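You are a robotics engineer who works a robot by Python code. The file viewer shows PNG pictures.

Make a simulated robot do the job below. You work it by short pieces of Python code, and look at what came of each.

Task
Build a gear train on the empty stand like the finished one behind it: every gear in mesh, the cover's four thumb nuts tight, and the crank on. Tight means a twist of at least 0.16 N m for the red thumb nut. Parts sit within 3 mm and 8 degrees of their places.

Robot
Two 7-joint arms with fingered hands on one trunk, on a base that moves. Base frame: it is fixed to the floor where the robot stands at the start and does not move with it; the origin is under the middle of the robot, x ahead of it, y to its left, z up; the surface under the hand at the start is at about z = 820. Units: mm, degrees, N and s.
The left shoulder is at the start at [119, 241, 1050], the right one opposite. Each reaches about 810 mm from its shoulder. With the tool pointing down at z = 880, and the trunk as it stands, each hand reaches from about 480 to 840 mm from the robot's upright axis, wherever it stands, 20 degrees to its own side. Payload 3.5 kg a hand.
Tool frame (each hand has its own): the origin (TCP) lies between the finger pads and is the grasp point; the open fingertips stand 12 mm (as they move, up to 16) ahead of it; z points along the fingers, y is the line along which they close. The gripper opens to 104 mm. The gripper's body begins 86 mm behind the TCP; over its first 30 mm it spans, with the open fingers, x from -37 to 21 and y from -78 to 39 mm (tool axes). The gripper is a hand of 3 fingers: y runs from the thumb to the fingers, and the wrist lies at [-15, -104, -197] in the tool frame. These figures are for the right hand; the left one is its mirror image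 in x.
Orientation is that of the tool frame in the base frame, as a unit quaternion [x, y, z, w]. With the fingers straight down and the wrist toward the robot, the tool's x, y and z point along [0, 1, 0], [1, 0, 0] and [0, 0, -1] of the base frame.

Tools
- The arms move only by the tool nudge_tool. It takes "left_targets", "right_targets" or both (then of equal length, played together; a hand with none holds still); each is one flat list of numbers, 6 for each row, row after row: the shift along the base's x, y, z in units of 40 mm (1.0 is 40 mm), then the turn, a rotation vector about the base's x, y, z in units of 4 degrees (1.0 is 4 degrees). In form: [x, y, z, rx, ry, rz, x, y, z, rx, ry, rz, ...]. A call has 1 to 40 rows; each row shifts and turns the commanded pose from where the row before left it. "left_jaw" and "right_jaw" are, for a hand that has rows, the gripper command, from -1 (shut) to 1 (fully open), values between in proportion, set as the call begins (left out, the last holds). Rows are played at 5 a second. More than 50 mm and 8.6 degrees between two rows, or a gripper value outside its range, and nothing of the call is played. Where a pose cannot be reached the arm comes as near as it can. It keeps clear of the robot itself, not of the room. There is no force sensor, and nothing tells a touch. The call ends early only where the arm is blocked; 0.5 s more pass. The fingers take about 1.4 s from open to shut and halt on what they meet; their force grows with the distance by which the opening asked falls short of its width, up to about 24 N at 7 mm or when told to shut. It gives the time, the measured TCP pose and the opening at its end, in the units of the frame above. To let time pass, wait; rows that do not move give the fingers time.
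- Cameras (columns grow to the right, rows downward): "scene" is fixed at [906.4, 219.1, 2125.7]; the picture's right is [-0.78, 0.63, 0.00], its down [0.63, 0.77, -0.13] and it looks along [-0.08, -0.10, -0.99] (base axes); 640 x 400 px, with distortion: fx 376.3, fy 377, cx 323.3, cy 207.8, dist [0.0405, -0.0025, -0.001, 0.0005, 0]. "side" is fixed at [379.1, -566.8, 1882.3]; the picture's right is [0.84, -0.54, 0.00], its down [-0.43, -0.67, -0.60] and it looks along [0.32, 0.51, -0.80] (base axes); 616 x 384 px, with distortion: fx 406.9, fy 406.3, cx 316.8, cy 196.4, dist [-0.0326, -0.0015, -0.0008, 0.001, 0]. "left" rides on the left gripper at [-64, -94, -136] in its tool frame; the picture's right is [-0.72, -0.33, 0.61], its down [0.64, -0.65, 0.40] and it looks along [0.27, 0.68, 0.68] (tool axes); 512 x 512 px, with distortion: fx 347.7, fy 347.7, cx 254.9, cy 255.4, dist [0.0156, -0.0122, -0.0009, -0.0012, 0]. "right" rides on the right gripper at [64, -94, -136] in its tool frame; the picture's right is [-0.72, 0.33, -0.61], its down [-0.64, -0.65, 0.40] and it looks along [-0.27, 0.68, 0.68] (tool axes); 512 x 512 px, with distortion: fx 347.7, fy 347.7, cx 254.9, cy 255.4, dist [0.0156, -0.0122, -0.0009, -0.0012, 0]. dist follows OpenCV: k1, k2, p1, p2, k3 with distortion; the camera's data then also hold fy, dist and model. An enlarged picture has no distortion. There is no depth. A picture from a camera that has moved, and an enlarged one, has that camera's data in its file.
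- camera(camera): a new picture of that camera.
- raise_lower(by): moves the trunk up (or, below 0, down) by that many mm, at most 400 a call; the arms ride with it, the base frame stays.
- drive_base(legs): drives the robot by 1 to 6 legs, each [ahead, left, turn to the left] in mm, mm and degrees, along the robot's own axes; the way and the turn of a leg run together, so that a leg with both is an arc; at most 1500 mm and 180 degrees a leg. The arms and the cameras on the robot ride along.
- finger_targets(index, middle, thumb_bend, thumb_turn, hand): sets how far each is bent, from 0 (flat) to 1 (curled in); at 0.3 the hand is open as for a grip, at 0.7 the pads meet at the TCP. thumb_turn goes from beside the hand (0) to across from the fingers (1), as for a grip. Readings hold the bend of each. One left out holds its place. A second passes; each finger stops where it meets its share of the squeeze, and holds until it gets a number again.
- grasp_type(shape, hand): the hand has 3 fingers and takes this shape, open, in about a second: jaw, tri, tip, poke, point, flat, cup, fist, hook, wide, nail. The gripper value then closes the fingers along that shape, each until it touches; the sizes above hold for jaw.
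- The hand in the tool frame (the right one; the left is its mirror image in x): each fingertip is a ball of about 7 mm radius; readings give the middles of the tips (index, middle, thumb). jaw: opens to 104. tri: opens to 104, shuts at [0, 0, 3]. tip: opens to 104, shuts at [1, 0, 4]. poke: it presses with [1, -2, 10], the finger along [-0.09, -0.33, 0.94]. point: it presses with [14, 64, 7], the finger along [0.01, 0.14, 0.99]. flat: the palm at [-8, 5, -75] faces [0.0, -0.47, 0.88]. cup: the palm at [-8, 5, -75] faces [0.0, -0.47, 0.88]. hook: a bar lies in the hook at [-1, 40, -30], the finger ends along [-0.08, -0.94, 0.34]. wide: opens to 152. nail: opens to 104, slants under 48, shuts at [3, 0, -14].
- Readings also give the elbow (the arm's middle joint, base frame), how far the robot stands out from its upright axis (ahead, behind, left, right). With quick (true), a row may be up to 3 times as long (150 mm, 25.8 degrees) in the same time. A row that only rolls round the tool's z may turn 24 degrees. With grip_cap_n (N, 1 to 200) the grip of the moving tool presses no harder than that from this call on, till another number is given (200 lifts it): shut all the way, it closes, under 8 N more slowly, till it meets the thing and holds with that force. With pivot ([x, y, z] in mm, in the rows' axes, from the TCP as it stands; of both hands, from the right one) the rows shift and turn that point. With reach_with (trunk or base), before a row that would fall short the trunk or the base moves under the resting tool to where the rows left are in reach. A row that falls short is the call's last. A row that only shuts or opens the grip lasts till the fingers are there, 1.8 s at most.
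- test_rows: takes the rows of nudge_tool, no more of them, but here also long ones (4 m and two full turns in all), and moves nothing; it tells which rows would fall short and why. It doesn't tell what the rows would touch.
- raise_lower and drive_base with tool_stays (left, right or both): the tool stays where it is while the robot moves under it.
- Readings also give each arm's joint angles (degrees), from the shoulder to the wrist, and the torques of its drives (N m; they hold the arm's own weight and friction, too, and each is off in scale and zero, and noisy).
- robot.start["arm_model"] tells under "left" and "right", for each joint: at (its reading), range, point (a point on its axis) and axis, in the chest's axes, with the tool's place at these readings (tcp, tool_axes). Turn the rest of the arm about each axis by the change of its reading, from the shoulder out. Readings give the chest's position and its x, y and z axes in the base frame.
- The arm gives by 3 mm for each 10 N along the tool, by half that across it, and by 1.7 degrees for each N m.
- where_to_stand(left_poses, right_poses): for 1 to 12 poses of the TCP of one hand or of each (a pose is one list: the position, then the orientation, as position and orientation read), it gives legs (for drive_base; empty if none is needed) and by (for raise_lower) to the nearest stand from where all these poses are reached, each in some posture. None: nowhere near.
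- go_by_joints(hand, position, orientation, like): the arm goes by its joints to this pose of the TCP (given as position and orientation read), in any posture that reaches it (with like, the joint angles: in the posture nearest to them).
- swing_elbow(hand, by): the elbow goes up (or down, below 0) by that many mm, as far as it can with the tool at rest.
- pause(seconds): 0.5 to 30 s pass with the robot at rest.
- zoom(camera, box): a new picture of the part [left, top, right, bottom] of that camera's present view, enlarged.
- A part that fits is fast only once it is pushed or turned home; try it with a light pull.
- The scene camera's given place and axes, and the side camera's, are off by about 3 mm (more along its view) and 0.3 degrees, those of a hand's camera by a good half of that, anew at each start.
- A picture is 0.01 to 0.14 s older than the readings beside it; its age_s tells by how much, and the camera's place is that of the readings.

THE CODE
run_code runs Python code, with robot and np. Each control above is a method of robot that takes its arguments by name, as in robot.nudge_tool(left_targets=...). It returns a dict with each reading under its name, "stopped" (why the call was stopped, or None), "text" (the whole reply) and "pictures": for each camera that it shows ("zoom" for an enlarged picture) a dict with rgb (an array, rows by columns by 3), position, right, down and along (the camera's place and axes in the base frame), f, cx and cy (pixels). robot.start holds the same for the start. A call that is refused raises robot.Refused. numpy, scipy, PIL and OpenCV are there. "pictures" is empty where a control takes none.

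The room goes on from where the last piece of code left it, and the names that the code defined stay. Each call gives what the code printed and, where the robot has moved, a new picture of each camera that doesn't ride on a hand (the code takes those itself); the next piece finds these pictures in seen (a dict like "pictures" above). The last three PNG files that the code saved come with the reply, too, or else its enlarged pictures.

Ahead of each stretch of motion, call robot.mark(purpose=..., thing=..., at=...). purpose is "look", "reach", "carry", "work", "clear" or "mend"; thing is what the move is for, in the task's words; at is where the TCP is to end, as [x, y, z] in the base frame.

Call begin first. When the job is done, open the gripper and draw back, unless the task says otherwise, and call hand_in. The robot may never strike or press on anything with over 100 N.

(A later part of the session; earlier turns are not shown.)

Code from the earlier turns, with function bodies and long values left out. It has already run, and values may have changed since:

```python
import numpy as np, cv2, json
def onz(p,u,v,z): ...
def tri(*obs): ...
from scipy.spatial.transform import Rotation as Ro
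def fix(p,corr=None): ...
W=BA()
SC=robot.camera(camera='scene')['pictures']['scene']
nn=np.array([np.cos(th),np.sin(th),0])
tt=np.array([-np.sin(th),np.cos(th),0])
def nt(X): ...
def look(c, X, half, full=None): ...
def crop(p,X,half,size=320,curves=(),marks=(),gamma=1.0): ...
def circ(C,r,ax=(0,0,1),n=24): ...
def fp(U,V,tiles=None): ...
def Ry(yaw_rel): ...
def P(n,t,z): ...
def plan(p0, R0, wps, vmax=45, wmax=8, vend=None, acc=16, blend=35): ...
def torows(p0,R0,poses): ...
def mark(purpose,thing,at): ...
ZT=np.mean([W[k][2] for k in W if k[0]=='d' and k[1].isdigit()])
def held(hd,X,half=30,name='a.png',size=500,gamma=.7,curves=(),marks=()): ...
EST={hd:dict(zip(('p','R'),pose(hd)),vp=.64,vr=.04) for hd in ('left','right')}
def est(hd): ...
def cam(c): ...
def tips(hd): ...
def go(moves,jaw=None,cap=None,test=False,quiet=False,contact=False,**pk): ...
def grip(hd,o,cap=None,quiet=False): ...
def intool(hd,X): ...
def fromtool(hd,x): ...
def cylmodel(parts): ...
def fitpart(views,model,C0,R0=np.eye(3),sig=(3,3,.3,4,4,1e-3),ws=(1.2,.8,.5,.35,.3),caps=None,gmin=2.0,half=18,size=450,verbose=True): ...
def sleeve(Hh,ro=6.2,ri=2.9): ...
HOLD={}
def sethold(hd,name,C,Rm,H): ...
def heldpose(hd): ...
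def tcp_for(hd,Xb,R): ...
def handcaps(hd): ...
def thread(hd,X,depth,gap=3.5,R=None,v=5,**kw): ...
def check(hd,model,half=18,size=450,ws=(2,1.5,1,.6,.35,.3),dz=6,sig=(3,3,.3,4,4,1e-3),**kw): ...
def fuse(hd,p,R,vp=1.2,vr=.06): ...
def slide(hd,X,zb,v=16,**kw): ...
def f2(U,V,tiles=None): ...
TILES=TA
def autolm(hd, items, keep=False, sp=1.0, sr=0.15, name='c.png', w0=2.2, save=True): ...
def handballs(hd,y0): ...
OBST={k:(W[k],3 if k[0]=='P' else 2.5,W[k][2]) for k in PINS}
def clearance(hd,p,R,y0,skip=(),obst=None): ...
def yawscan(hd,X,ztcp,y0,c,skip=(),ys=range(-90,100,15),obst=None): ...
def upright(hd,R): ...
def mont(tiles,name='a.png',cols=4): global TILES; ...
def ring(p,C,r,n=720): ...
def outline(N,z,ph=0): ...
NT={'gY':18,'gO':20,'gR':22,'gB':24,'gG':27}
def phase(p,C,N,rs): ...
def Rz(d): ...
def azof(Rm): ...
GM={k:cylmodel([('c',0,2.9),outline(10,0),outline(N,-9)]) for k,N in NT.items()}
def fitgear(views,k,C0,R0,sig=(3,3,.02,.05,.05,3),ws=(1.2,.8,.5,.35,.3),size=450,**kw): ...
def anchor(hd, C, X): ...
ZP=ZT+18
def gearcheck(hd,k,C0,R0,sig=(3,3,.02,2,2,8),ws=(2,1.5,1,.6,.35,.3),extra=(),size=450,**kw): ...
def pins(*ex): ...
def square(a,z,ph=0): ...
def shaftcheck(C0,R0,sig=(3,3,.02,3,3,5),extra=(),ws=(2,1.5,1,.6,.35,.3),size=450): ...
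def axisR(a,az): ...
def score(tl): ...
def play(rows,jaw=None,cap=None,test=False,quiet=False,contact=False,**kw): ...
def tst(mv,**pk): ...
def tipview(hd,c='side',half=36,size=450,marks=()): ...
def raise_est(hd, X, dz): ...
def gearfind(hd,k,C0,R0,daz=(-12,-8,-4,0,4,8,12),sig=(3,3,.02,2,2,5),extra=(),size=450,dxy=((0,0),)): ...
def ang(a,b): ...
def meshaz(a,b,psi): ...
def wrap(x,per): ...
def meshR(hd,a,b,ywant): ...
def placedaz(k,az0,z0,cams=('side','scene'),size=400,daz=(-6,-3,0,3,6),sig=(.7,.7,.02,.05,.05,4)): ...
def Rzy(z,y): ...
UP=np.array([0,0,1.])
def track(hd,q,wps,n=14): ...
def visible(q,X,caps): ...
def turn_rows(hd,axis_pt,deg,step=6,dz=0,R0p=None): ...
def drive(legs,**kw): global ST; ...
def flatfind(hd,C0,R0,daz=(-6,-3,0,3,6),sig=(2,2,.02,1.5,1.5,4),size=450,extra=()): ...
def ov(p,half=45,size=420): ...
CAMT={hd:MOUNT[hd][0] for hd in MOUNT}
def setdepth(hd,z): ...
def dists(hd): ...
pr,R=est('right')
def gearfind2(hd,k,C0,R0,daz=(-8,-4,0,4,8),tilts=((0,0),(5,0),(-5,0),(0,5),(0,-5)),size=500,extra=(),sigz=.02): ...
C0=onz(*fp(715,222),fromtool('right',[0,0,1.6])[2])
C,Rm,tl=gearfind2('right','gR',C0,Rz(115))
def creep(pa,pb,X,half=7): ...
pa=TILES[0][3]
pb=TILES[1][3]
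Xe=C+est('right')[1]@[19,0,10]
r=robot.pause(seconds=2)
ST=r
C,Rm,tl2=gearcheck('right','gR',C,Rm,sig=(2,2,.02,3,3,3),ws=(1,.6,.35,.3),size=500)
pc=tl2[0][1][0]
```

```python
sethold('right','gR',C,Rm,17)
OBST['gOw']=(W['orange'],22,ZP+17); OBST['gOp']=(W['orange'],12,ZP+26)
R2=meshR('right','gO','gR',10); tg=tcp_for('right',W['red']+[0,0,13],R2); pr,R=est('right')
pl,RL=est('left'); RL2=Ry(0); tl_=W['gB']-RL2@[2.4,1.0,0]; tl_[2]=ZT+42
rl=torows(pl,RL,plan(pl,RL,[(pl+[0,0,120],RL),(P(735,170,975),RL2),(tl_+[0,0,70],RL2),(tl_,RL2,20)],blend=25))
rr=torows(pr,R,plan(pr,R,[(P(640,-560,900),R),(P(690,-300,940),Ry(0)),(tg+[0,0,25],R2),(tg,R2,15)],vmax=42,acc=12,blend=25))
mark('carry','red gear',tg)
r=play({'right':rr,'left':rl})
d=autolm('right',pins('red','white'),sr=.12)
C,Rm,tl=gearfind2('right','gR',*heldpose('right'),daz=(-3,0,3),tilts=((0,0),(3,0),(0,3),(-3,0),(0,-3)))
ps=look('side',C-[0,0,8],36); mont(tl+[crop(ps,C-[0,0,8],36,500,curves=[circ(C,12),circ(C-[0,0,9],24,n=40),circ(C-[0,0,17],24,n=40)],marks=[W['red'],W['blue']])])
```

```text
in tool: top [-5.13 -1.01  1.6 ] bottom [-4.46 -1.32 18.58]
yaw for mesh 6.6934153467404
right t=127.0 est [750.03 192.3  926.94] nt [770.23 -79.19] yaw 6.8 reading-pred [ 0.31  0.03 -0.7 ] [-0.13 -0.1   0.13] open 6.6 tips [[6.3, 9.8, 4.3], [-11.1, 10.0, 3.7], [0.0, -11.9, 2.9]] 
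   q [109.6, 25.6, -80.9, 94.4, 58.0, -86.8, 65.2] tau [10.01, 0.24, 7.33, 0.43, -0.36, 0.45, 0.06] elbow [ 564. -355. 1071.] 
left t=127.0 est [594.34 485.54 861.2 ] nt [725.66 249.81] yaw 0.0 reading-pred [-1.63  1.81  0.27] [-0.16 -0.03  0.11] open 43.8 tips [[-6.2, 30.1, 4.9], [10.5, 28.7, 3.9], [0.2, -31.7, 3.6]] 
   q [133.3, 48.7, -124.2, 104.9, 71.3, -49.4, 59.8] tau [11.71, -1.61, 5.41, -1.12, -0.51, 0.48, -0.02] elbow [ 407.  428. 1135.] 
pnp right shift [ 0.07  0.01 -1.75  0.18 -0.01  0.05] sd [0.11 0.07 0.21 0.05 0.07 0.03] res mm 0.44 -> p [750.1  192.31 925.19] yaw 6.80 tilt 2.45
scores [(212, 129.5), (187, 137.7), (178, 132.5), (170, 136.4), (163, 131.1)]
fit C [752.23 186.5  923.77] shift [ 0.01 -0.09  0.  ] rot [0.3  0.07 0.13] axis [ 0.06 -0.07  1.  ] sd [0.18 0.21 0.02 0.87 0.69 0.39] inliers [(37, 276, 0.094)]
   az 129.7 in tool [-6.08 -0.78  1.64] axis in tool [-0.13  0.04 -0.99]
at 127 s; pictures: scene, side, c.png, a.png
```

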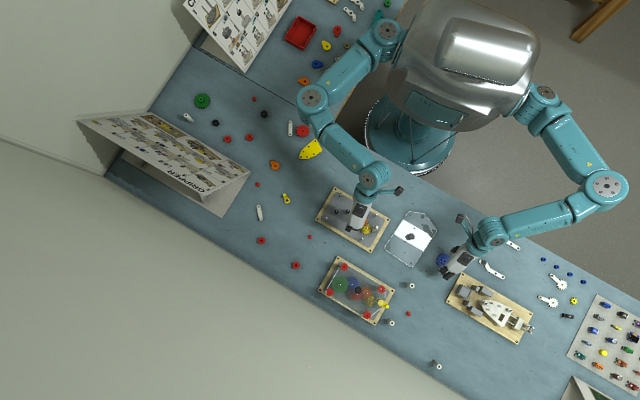

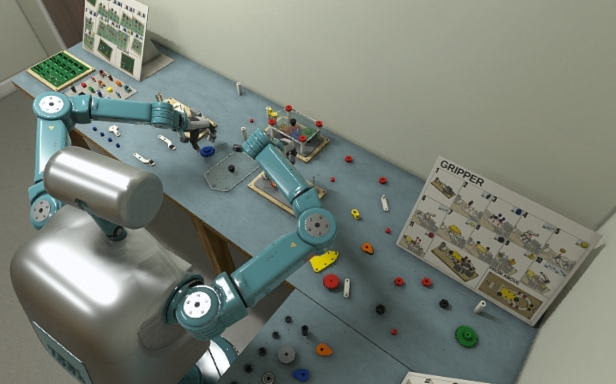

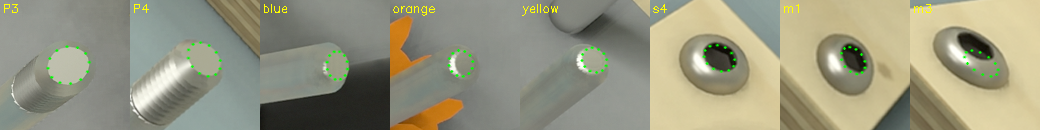

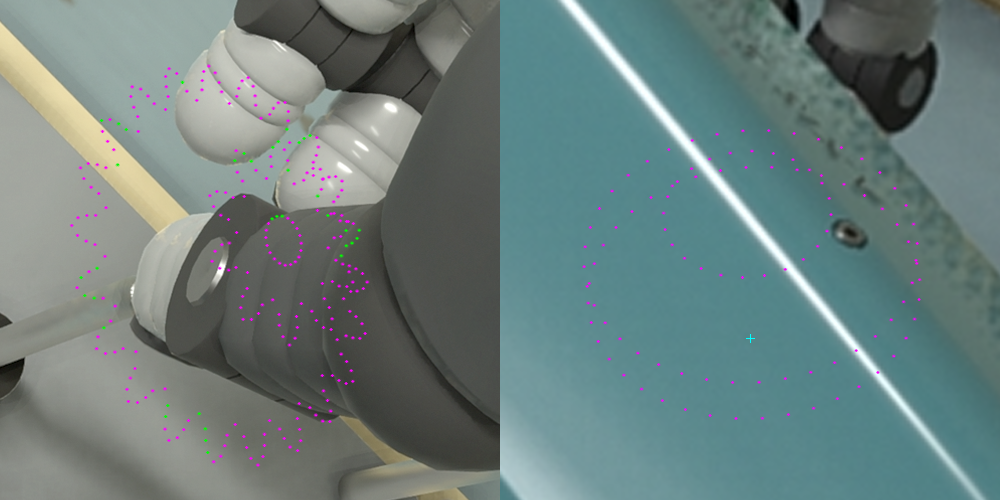

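```python
SCn=cam('scene'); X=onz(fix(SCn),302,131,ZT+12); print(nt(X))
t1=held('scene',X,90,size=450); t2=held('side',X,90,size=450); t3=crop(SC,X,90,450,gamma=.7); mont([t1,t2,t3])
```

```text
[ 581.91 -397.36  831.33]
at 127 s; pictures: a.png
```

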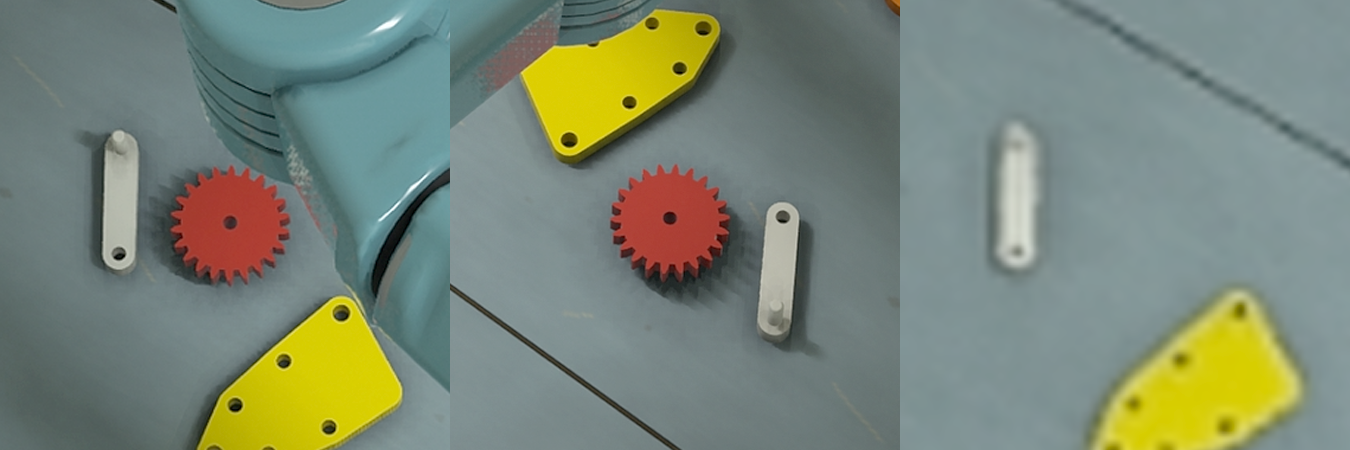

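```python
FM={k:cylmodel([('c',0,2.9),outline(N,0)]) for k,N in NT.items()}
X,e=tri(fp(230,222),fp(670,218)); print(X,e,nt(X))
vs=[look('scene',X,34),look('side',X,34)]; res=[]
for a in range(0,17,3):
    C,Rm,tl=fitpart(vs,FM['gR'],X,Rz(a),sig=(1,1,1,.1,.1,4),ws=(1,.6,.35,.3),half=30,caps=[],verbose=False); res.append((sum(score([t]) for t in tl),C,Rm))
_,GC,GR=max(res,key=lambda a:a[0]); print(GC[2]-ZT,azof(GR)); W['gRf']=np.array([*GC[:2],ZT+17]); OM=FM['gR']
R2=Ry(10); tg=W['gRf']-R2@[-2.2,.8,0]; tg[2]=ZT+42; pr,R=est('right')
mark('mend','red gear',tg)
r=go({'right':[(pr+[0,0,45],R),(tg+[0,0,100],R2),(tg,R2,20)]},jaw={'right':62},blend=25)
C,Rm,tl=flatfind('right',W['gRf'],GR,daz=(0,),sig=(2,2,.02,.05,.05,2)); anchor('right',C,W['gRf'])
mont(tl+[tipview('right',half=50),tipview('right','scene',half=50)])
```

```text
[ 682.03 -169.63  836.24] [0.04, 0.04] [ 581.16 -395.21  836.24]
16.64553300240675 0.8161763886713422
right t=131.0 est [ 680.86 -168.05  861.48] nt [ 580.61 -393.32] yaw 10.0 reading-pred [1.94 1.   1.97] [-0.26  0.01  0.  ] open 60.2 tips [[5.3, 37.3, 3.5], [-11.1, 38.5, 3.9], [0.0, -38.8, 2.5]] 
   q [102.7, 105.8, -84.3, 139.7, 72.0, -59.4, 35.0] tau [1.9, 0.81, 6.44, -0.04, -0.07, 0.64, 0.05] elbow [ 248. -580. 1054.] 
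score 327 C [ 681.02 -168.7   836.33] in tool [-0.62 -0.17 25.15] axis [-0. -0. -1.] az 1.8
anchor right [ 1.13 -0.89  0.  ]
at 131 s; pictures: scene, side, a.png
```

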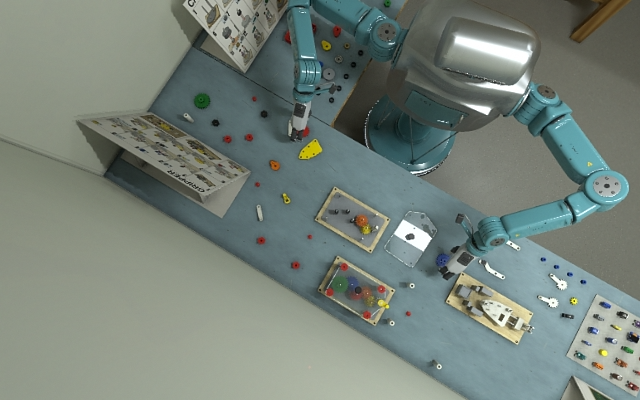

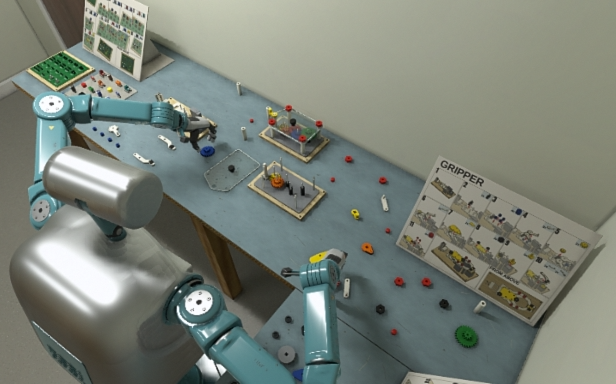

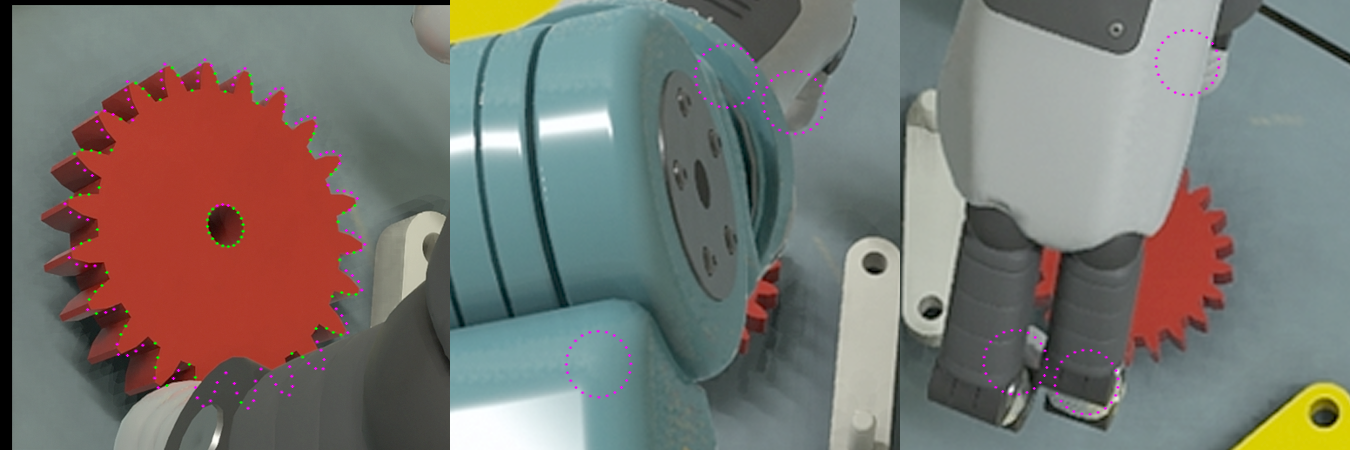

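```python
from PIL import Image
ps=cam('scene'); Image.fromarray(ps['rgb']).resize((1280,800)).save('a.png')
pr=cam('right'); Image.fromarray(pr['rgb']).resize((800,800)).save('b.png')
pl=cam('left'); Image.fromarray(pl['rgb']).resize((800,800)).save('c.png')
print(ST.keys())
```

```text
dict_keys(['stopped', 'text', 'time', 'left_position', 'left_orientation', 'left_grip_width', 'left_shape', 'left_bend', 'left_fingertips', 'left_joint angles', 'left_joint torques', 'left_elbow', 'right_position', 'right_orientation', 'right_grip_width', 'right_shape', 'right_bend', 'right_fingertips', 'right_joint angles', 'right_joint torques', 'right_elbow', "right joints allow a turn about the tool's z of", 'trunk travel left (down, up)', 'robot x, y, heading', 'stands out', 'chest position', 'chest axes', 'pictures'])
at 131 s; pictures: a.png, b.png, c.png
```

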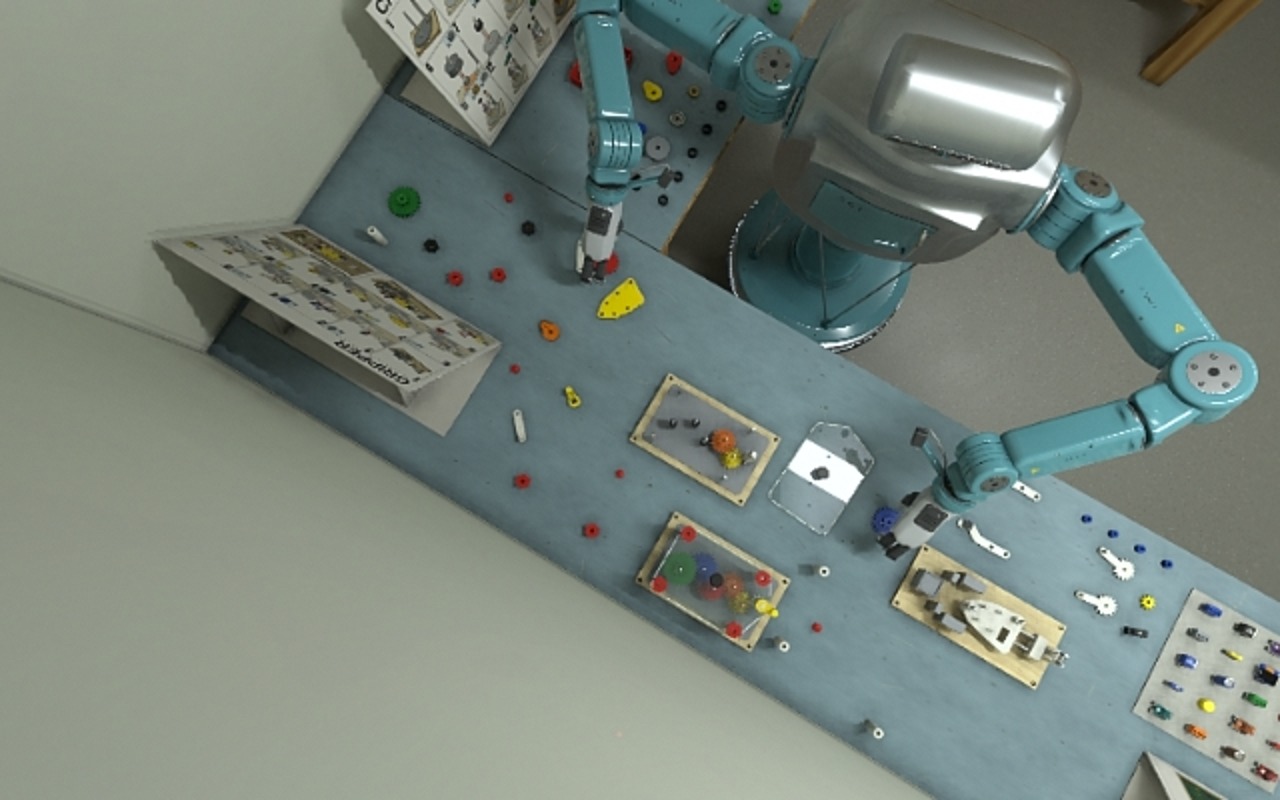

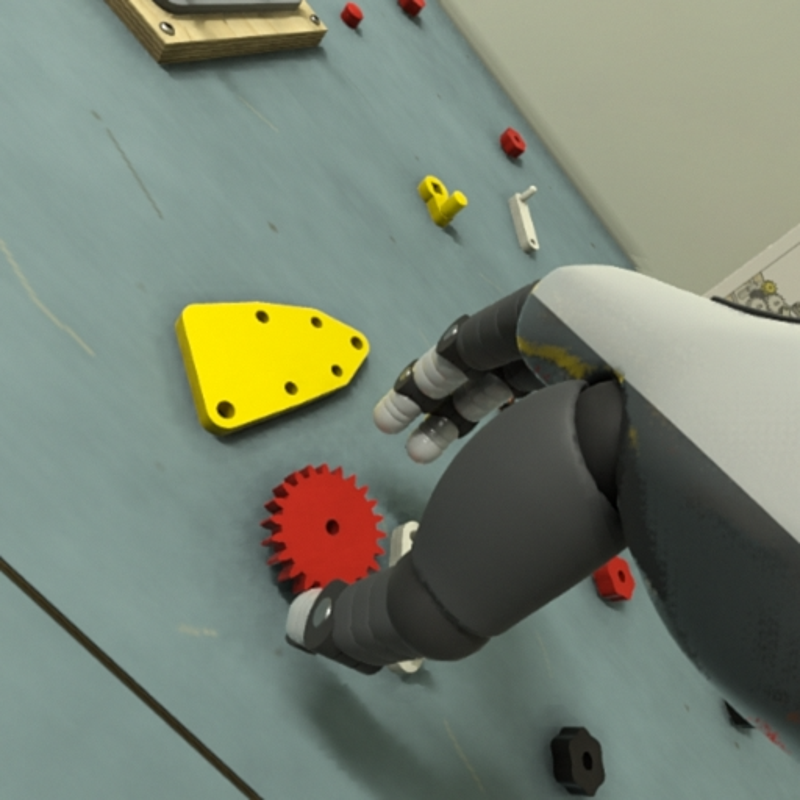

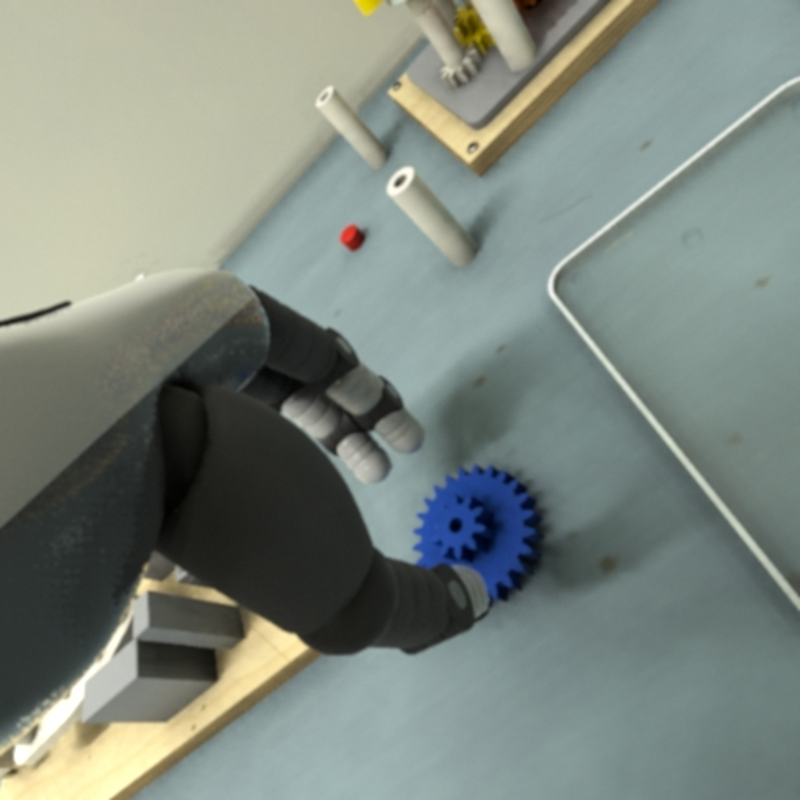

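```python
print(OBST); print(HOLD)
print(nt(est('right')[0]), est('right')[0], intool('right',W['gRf']))
```

```text
{'P1': (array([728.59,  95.34, 902.69]), 3, np.float64(902.6947139916803)), 'P2': (array([814.93, 127.07, 902.68]), 3, np.float64(902.6839249418857)), 'P3': (array([681.74, 223.03, 902.68]), 3, np.float64(902.6842696918602)), 'P4': (array([768.02, 254.75, 902.64]), 3, np.float64(902.643890738221)), 'green': (array([774.  , 130.47, 896.  ]), 2.5, np.float64(895.9993035789873)), 'blue': (array([744.23, 153.44, 896.  ]), 2.5, np.float64(896.0025161599536)), 'red': (array([751.37, 187.4 , 895.99]), 2.5, np.float64(895.9933652925453)), 'orange': (array([725.57, 207.23, 896.02]), 2.5, np.float64(896.0161587000829)), 'yellow': (array([731.88, 236.99, 896.02]), 2.5, np.float64(896.0193644275499)), 'white': (array([709.54, 254.64, 876.56]), 2.5, np.float64(876.5640946676277)), 'k18': (array([751.21, 187.05, 895.84]), 6.7, np.float64(855.1746850325563)), 'k9': (array([725.42, 206.88, 895.86]), 6.7, np.float64(846.1746850325563)), 'k27': (array([744.06, 153.1 , 895.85]), 6.7, np.float64(864.1746850325563)), 'k36': (array([774.  , 130.47, 896.  ]), 6.7, np.float64(873.3287269941368)), 'gYw': (array([731.88, 236.99, 896.02]), 20, np.float64(845.3287269941368)), 'gYp': (array([731.88, 236.99, 896.02]), 12, np.float64(854.3287269941368)), 'shaft': (array([709.54, 254.64, 876.56]), 6, np.float64(907.3287269941368)), 'gOw': (array([725.57, 207.23, 896.02]), 22, np.float64(854.3287269941368)), 'gOp': (array([725.57, 207.23, 896.02]), 12, np.float64(863.3287269941368))}
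{'right': {'name': 'gR', 'c': array([-5.13, -1.01,  1.6 ]), 'R': array([[ 0.97, -0.26, -0.04],
       [-0.25, -0.97,  0.02],
       [-0.04, -0.01, -1.  ]]), 'H': 17}, 'left': {'name': 'gO', 'c': array([ 2.45,  0.71, -8.6 ]), 'R': array([[ 0.11, -0.99,  0.01],
       [-0.99, -0.11,  0.01],
       [-0.01, -0.01, -1.  ]]), 'H': 17}}
[ 581.36 -394.55  861.48] [ 681.99 -168.94  861.48] [-0.62 -0.17 25.15]
at 131 s; pictures: none, as the robot has not moved
```

```python
for y0 in (28,31.5):
  print(y0)
  for ya in range(-40,61,10):
    R=Ry(ya); p=np.array([*W['red'][:2],ZP+18+17+2])-R@np.array([2.4,.7,-8.6])
    print(ya,clearance('left',p,R,y0,skip=('red','k18')))
R=Ry(10); G0=W['gRf']-R@np.array([-2.3,.6,0]); G0[2]=ZT+16.8
mark('mend','red gear',G0)
go({'right':[(G0,R,12)]})
C,Rm,tl=flatfind('right',W['gRf'],Rz(1)); mont(tl,'a.png',1)
print(est('right')[0]-G0, ST['right_fingertips'])
```

```text
28
-40 [(-7.4, 'gOp'), (0.9, 'gOw')]
-30 [(-2.4, 'gOp'), (0.9, 'gOw')]
-20 [(0.9, 'gOw'), (2.5, 'gOp')]
-10 [(2.4, 'gOw'), (7.4, 'gOp')]
0 [(5.4, 'gOw'), (12.0, 'gOp')]
10 [(9.0, 'gOw'), (9.4, 'k27')]
20 [(4.4, 'k27'), (8.4, 'blue')]
30 [(-0.7, 'k27'), (2.8, 'blue')]
40 [(-5.4, 'k27'), (-3.1, 'blue')]
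50 [(-9.1, 'blue'), (-8.2, 'k27')]
60 [(-7.9, 'blue'), (-7.3, 'k27')]
31.5
-40 [(-7.6, 'gOp'), (0.9, 'gOw')]
-30 [(-2.1, 'gOp'), (0.9, 'gOw')]
-20 [(1.0, 'gOw'), (3.3, 'gOp')]
-10 [(3.0, 'gOw'), (8.5, 'gOp')]
0 [(6.5, 'gOw'), (13.4, 'gOp')]
10 [(10.4, 'gOw'), (10.4, 'k27')]
20 [(4.9, 'k27'), (9.0, 'blue')]
30 [(-0.7, 'k27'), (3.4, 'blue')]
40 [(-6.3, 'k27'), (-2.5, 'blue')]
50 [(-8.9, 'k27'), (-8.5, 'blue')]
60 [(-8.9, 'k27'), (-7.3, 'blue')]
right t=131.9 est [ 680.58 -167.6   836.43] nt [ 580.5  -392.81] yaw 10.0 reading-pred [0.22 2.41 2.87] [-0.26  0.01 -0.15] open 60.2 tips [[5.3, 37.3, 3.5], [-11.1, 38.5, 3.9], [0.0, -38.8, 2.5]] 
   q [99.7, 105.3, -88.1, 139.9, 65.8, -55.0, 38.0] tau [1.97, 0.67, 6.25, 0.6, -0.14, 0.54, 0.09] elbow [ 251. -580. 1054.] 
score 349 C [ 681.79 -170.9   836.33] in tool [-3.46 -0.61  0.1 ] axis [-0.01  0.01 -1.  ] az 1.0
[0.1  0.31 0.3 ] [[5.3, 37.3, 3.5], [-11.1, 38.5, 3.9], [0.0, -38.8, 2.5]]
at 132 s; pictures: scene, side, a.png
```

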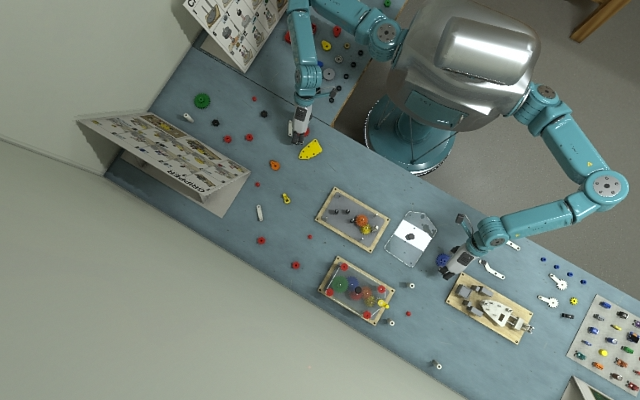

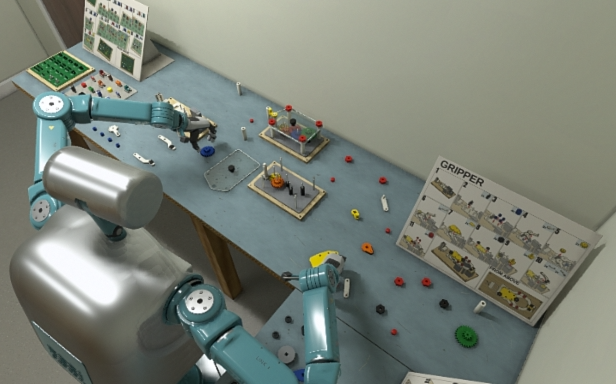

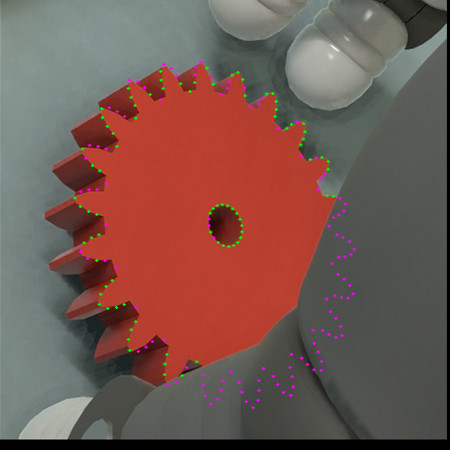

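```python
p,R=est('right')
EST['right']['p']=p+[0,0,1.0]
p,R=est('right'); G1=p+R@np.array([-1.4,-0.5,1.8])
go({'right':[(G1,R,5)]},quiet=True)
grip('right',31,12)
C,Rm,tl=flatfind('right',W['gRf'],Rz(1),sig=(2,2,2,2,2,4)); 
C2,Rm2,tl2=flatfind('right',W['gRf'],Rz(1)); mont(tl+tl2,'a.png',2)
```

```text
right t=133.7 est [ 680.68 -168.66  835.79] nt [ 580.23 -393.84] yaw 9.9 reading-pred [-0.86  2.04  1.78] [-0.16  0.01 -0.09] open 41.5 tips [[5.8, 27.0, 3.9], [-11.2, 27.5, 2.0], [-0.8, -27.8, 3.7]] 
   q [99.4, 105.5, -88.5, 139.8, 65.5, -54.5, 37.8] tau [2.13, 1.01, 6.37, 0.77, -0.09, 0.64, 0.07] elbow [ 249. -581. 1057.] 
score 390 C [ 683.88 -169.15  835.98] in tool [-2.03  2.52 -0.19] axis [ 0.02  0.01 -1.  ] az 2.9
score 376 C [ 683.58 -169.14  836.33] in tool [-1.87  2.27 -0.54] axis [ 0.02  0.01 -1.  ] az 2.9
at 134 s; pictures: scene, side, a.png
```

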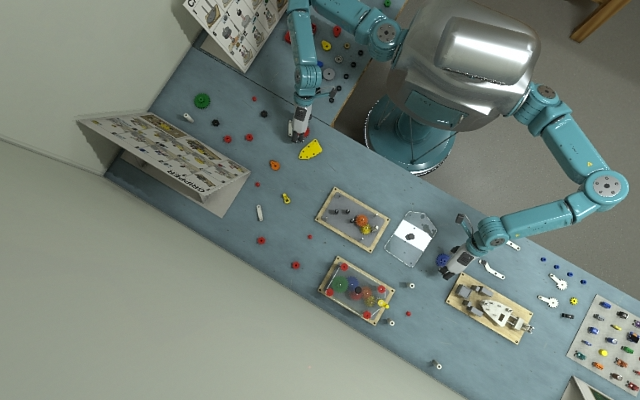

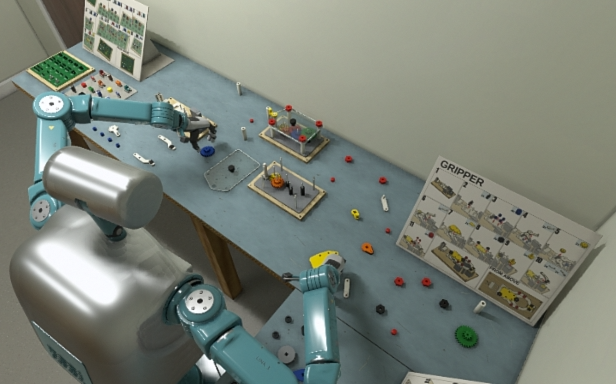

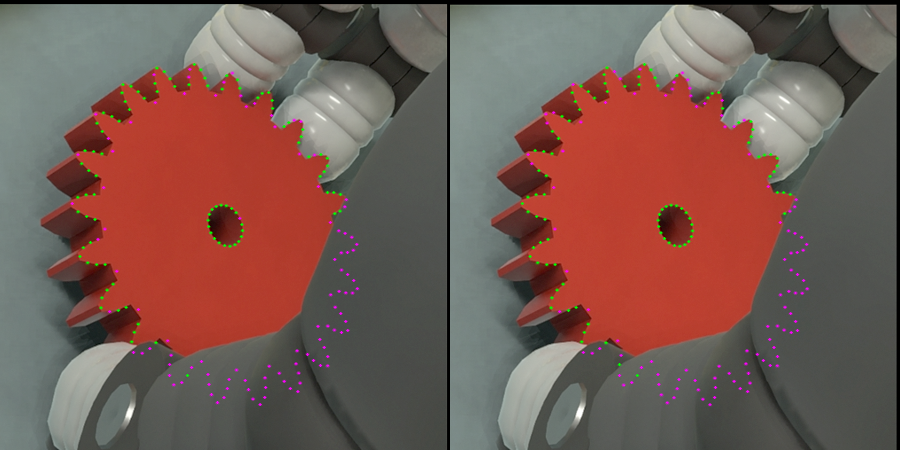

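```python
sethold('right','gR',C2,Rm2,17)
G=P(640,30,1090); RRH=Rzy(tt,nn-UP)
Rg=RRH@HOLD['right']['R']@np.diag([1,-1,-1]); Cg=G+RRH@HOLD['right']['c']+Rg[:,2]*17
RLH=Rzy(-Rg[:,2],nn+UP); GL=Cg-RLH@np.array([2,1,-10.5]); pre=GL+Rg[:,2]*35
p,R=est('right'); pl,Rl=est('left')
mvR=[(p+[0,0,20],R,10),(p+[0,0,110],R,35),(G-tt*60,RRH,35),(G,RRH,25)]
mvL=[(pl+[0,0,90],Rl,30),(pre+tt*70,RLH,30),(pre,RLH,15)]
print(nt(Cg),Cg, nt(pre), tst({'right':mvR,'left':mvL},vmax=35))
rows={hd:plan(*est(hd),w,vmax=35) for hd,w in {'right':mvR,'left':mvL}.items()}
print(len(rows['right']),len(rows['left']))
for i in range(0,max(len(v) for v in rows.values()),2):
    a=rows['right'][min(i,len(rows['right'])-1)][0]; b=rows['left'][min(i,len(rows['left'])-1)][0]; print(i,nt(a).round(),nt(b).round(),round(np.linalg.norm(a-b)))
```

```text
in tool: top [-1.87  2.27 -0.54] bottom [-2.19  2.05 16.46]
[ 639.9    46.46 1087.  ] [ 584.27  265.07 1087.  ] [ 637.24   70.91 1087.6 ] ok
21 23
0 [ 580. -394.  843.] [726. 250. 869.] 660
2 [ 580. -394.  867.] [726. 250. 921.] 662
4 [ 581. -391.  930.] [717. 239. 965.] 645
6 [ 589. -340.  967.] [705. 224. 983.] 576
8 [ 598. -283.  990.] [ 693.  209. 1002.] 502
10 [ 608. -226. 1012.] [ 681.  194. 1021.] 427
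12 [ 617. -169. 1035.] [ 669.  180. 1039.] 353
14 [ 626. -112. 1057.] [ 657.  165. 1058.] 279
16 [ 636.  -55. 1080.] [ 644.  150. 1076.] 205
18 [ 640.   -1. 1090.] [ 637.  123. 1087.] 123
20 [ 640.   30. 1090.] [ 637.   93. 1088.] 63
22 [ 640.   30. 1090.] [ 637.   71. 1088.] 41
at 134 s; pictures: scene, side
```

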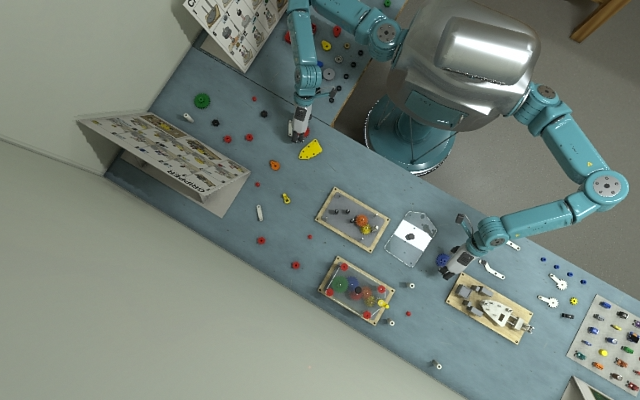

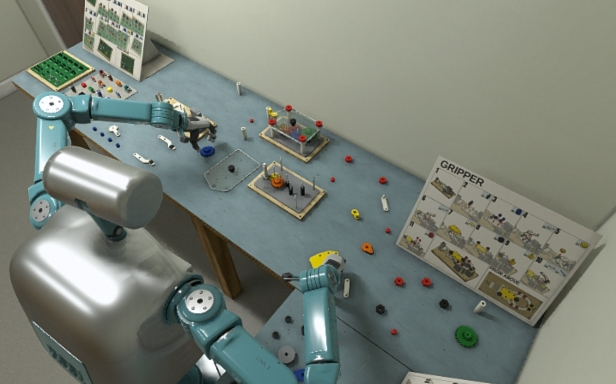

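```python
mark('mend','red gear',G)
go({'right':mvR,'left':mvL},jaw={'left':64},vmax=35)
C3,Rm3,tl3=flatfind('right',*heldpose('right'),daz=(-3,0,3))
Cf,Rf=heldpose('right'); Rg=Rf@np.diag([1,-1,-1]); Cg=Cf+Rg[:,2]*17
ts=[held(c,Cg-Rg[:,2]*8,45,size=450,curves=[circ(Cg,12,n=30)] if False else ()) for c in ('left','side','scene')]
mont(tl3+ts,'a.png',2)
```

```text
right t=138.7 est [ 589.59  249.9  1090.31] nt [639.64  30.39] yaw -0.0 reading-pred [-1.96  1.64  2.4 ] [-0.22 -0.25  0.18] open 40.5 tips [[5.8, 27.0, 3.9], [-11.2, 27.5, 2.0], [-0.6, -27.0, 2.7]] 
   q [111.7, 41.6, -73.6, 124.3, 69.6, -48.3, 167.0] tau [7.99, -0.46, 7.37, -0.84, -0.26, 0.87, -0.05] elbow [ 530. -434. 1079.] 
left t=138.7 est [ 572.97  286.3  1088.17] nt [636.65  70.28] yaw 1.3 reading-pred [-0.61 -1.19  2.5 ] [ 0.33  0.23 -0.13] open 63.7 tips [[-6.1, 38.8, 3.7], [11.9, 38.6, 3.8], [0.1, -40.4, 3.3]] 
   q [52.1, 41.9, -27.9, 117.0, 139.0, -19.2, -16.7] tau [9.49, 2.66, 4.38, 2.71, 0.42, 0.49, -0.01] elbow [364. 409. 875.] 
score 370 C [ 590.54  250.48 1087.39] in tool [-1.3   2.84  0.22] axis [-0.    0.02 -1.  ] az 23.7
at 139 s; pictures: scene, side, a.png
```

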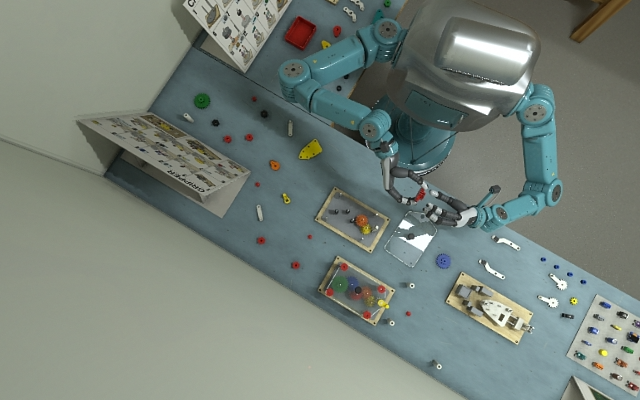

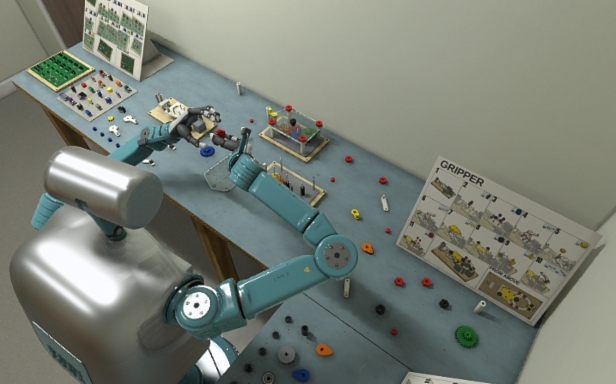

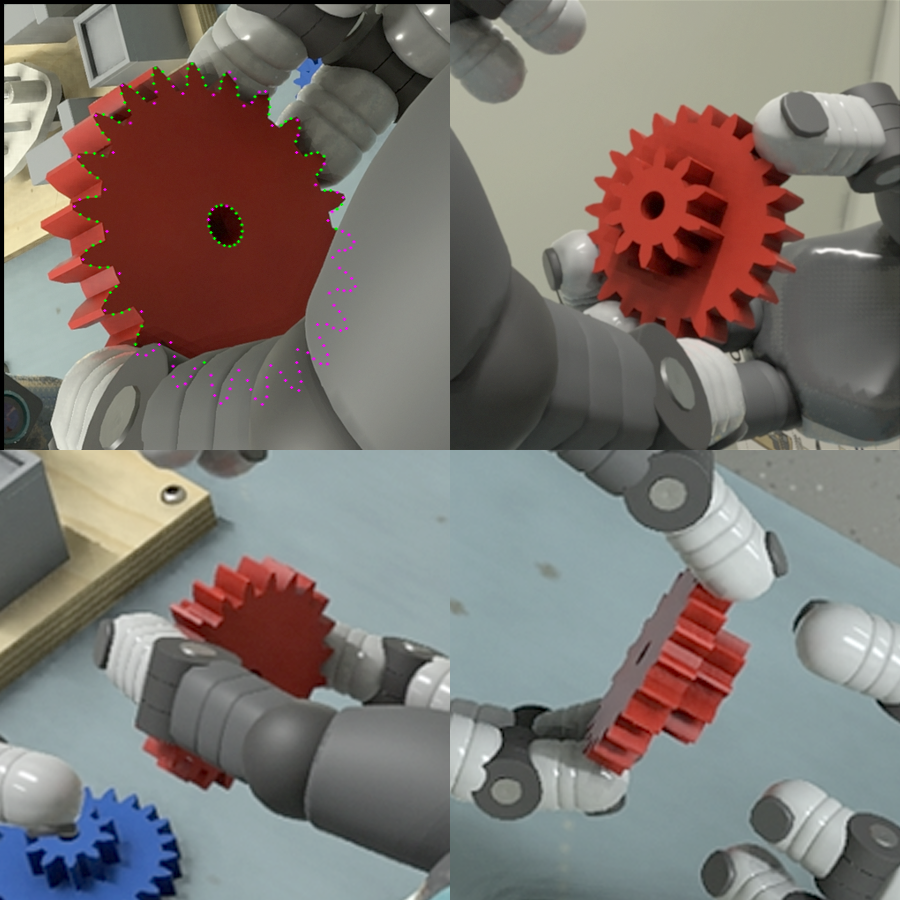

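```python
def handfit(hd,k,Cg,Rg,daz=np.arange(0,360/22,3.3)):
    vs=[look(c,Cg-Rg[:,2]*8,NT[k]+9) for c in (hd,'scene','side')]; res=[]
    for a in daz:
        for dz in (-3,0,3):
            C,Rm,tl=fitpart(vs[:1],GM[k],Cg+Rg[:,2]*dz,Rg@Rz(a),sig=(3,3,3,1,1,1),ws=(1.5,1,.6,.35,.3),half=NT[k]+8,size=450,gmin=1.2,verbose=False); res.append((score(tl),C,Rm,tl))
    res.sort(key=lambda a:-a[0])
    for s,C,Rm,tl in res[:5]: print(s,intool(hd,C),est(hd)[1].T@Rm[:,2])
    return res,vs
# tooth phase relation between the flat model and the gear model is unknown: scan a whole pinion pitch
res,vs=handfit('left','gR',Cg,Rg,daz=np.arange(0,180,4.0)[:9])
print('pred',intool('left',Cg))
mont([r[3][0] for r in res[:2]],'a.png',2)
```

```text
403 [ 2.05  0.32 19.07] [ 0.09  0.04 -1.  ]
360 [ 1.72  0.45 19.34] [ 0.07  0.03 -1.  ]
350 [ 2.07  1.75 23.38] [ 0.01  0.05 -1.  ]
344 [ 2.25  1.79 23.35] [-0.02  0.01 -1.  ]
325 [ 2.47  1.14 25.57] [-0.02  0.01 -1.  ]
pred [ 2.33  1.03 23.5 ]
at 139 s; pictures: a.png
```

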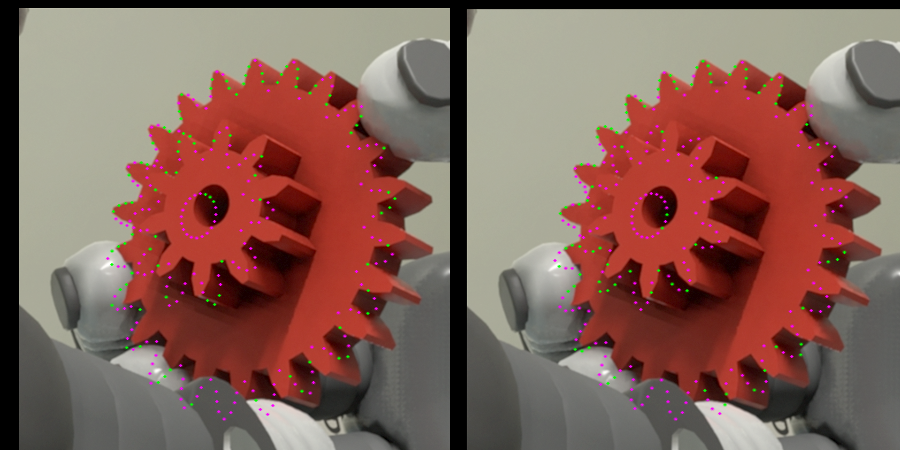

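```python
im,(pp,A)=res[0][3][0]
def ray_from_tile(tile,uv):
    im,(pp,A)=tile; q=fix(pp); w=np.linalg.solve(A[:,:2],np.array(uv,float)-A[:,2])
    d=q['along']+q['right']*(w[0]-q['cx'])/q['f']+q['down']*(w[1]-q['cy'])/q['f']; return q['position'],d/np.linalg.norm(d)
o,d=ray_from_tile(res[0][3][0],(211,205))
def onplane(o,d,X,n): return o+d*((X-o)@n)/(d@n)
out=[]
for dz in (0,):
  C0=onplane(o,d,Cg+Rg[:,2]*dz,Rg[:,2])
  for a in np.arange(0,180,4.0):
    C,Rm,tl=fitpart(vs[:1],GM['gR'],C0,Rg@Rz(a),sig=(1,1,1,1,1,1),ws=(.8,.5,.3),half=30,size=450,gmin=1.2,verbose=False); out.append((score(tl),C,Rm,tl,a))
out.sort(key=lambda a:-a[0])
for s,C,Rm,tl,a in out[:5]: print(s,a,intool('left',C),est('left')[1].T@Rm[:,2])
C,Rm,tl=fitpart(vs[:1],GM['gR'],out[0][1],out[0][2],sig=(4,4,4,3,3,3),ws=(.8,.5,.3,.3),half=30,size=450,gmin=1.2); print(intool('left',C),est('left')[1].T@Rm[:,2])
mont(out[0][3]+tl,'a.png',2)
```

```text
612 96.0 [ 1.66  3.25 23.89] [ 0.01  0.01 -1.  ]
573 100.0 [ 1.6   3.01 23.58] [ 0.    0.01 -1.  ]
519 112.0 [ 1.48  3.11 23.58] [ 0.01  0.02 -1.  ]
507 80.0 [ 1.55  3.15 23.69] [ 0.01  0.01 -1.  ]
497 128.0 [ 1.61  3.19 23.81] [ 0.    0.02 -1.  ]
fit C [ 585.91  264.71 1089.43] shift [ 0.96 -0.63  0.11] rot [-0.12 -0.05  0.09] axis [-0.35  0.94 -0.  ] sd [0.79 0.53 0.12 0.36 0.3  0.4 ] inliers [(154, 276, 0.065)]
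[ 2.06  3.79 24.82] [ 0.01  0.01 -1.  ]
at 139 s; pictures: a.png
```

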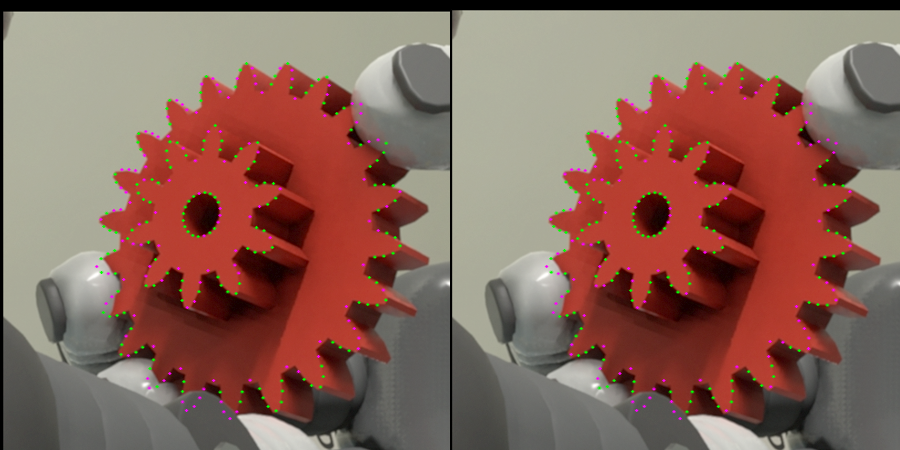

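```python
p,R=est('left'); c=intool('left',C); o=CAMT['left']; c=o+(c-o)*(22.9-o[2])/(c[2]-o[2]); print(c)
Cg2=fromtool('left',c); Rg2=Rm.copy()
GL=Cg2-R@np.array([2.3,2.2,-9.6])
mark('mend','red gear',GL)
go({'left':[(GL,R,12)]})
p2=look('left',Cg2-Rg2[:,2]*8,31)
C,Rm,tl=fitpart([p2],GM['gR'],Cg2,Rg2,sig=(3,3,3,2,2,2),ws=(1.5,1,.6,.35,.3),half=30,size=450,gmin=1.2); print(intool('left',C),est('left')[1].T@Rm[:,2])
ts=[held(c_,Cg2-Rg2[:,2]*8,45,size=450) for c_ in ('right','side','scene')]
mont(tl+ts,'a.png',2)
```

```text
[ 1.27  2.62 22.9 ]
left t=140.0 est [ 584.27  256.26 1089.49] nt [636.85  38.19] yaw 1.3 reading-pred [-0.37  2.6   1.76] [0.14 0.24 0.03] open 63.7 tips [[-6.1, 38.8, 3.7], [11.9, 38.6, 3.8], [0.1, -40.4, 3.3]] 
   q [55.9, 40.2, -34.2, 118.1, 135.4, -13.6, -14.8] tau [9.51, 2.25, 4.48, 2.49, 0.32, 0.4, -0.03] elbow [379. 400. 880.] 
fit C [ 585.08  264.51 1089.41] shift [ 1.16 -1.48  0.25] rot [0.41 0.65 0.11] axis [-0.35  0.94  0.01] sd [0.99 0.53 0.14 0.39 0.4  0.47] inliers [(139, 276, 0.078)]
[ 2.72  2.62 -7.39] [ 0.    0.02 -1.  ]
at 140 s; pictures: scene, side, a.png
```

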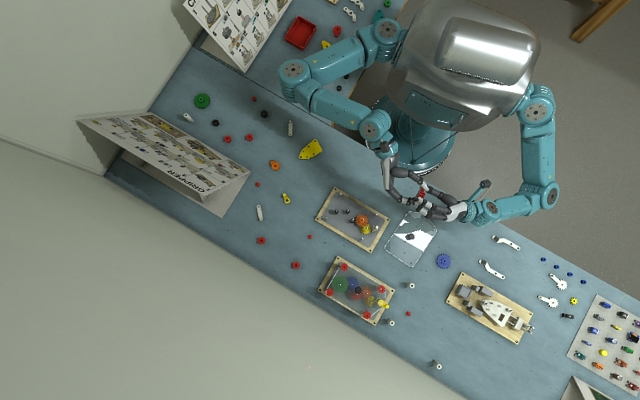

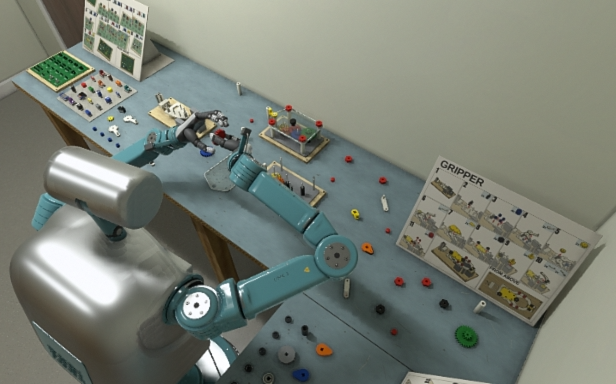

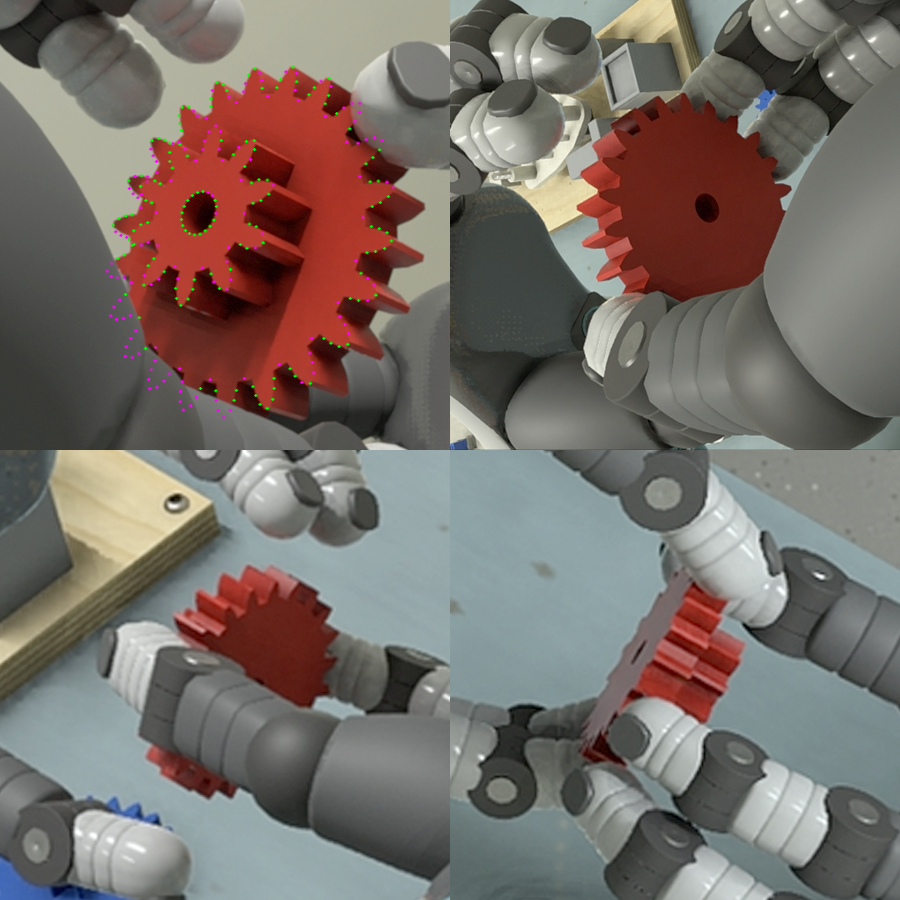

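```python
def ballc(c,X,r=7):
    o=fix(c)['position']; v=X-o; v/=np.linalg.norm(v); a=np.cross(v,[0,0,1]); a/=np.linalg.norm(a); b=np.cross(v,a); t=np.linspace(0,2*np.pi,40)
    return X+r*(np.outer(np.cos(t),a)+np.outer(np.sin(t),b))
ts=[]
for c_ in ('right','side','scene','left'):
    pp=look(c_,Cg2-Rg2[:,2]*12,52); cs=[ballc(pp,X) for X in list(tips('left'))+list(tips('right'))]
    Cf,Rf=heldpose('right'); cs+=[(circ(np.zeros(3),24,n=60)@Rf.T+Cf),(circ(np.zeros(3),2.9,n=20)@Rf.T+Cf)]
    ts.append(crop(pp,Cg2-Rg2[:,2]*12,52,520,curves=cs,gamma=.7))
mont(ts,'a.png',2)
print((tips('left')-Cf)@Rf, (tips('right')-Cf)@Rf)
```

```text
[[-26.04  29.65  -4.49]
 [ -9.93  37.68  -4.43]
 [ 15.6  -38.    -5.31]] [[ 18.48  18.24  -3.98]
 [ 26.71   3.32  -2.39]
 [-26.59 -12.21  -3.58]]
at 140 s; pictures: a.png
```

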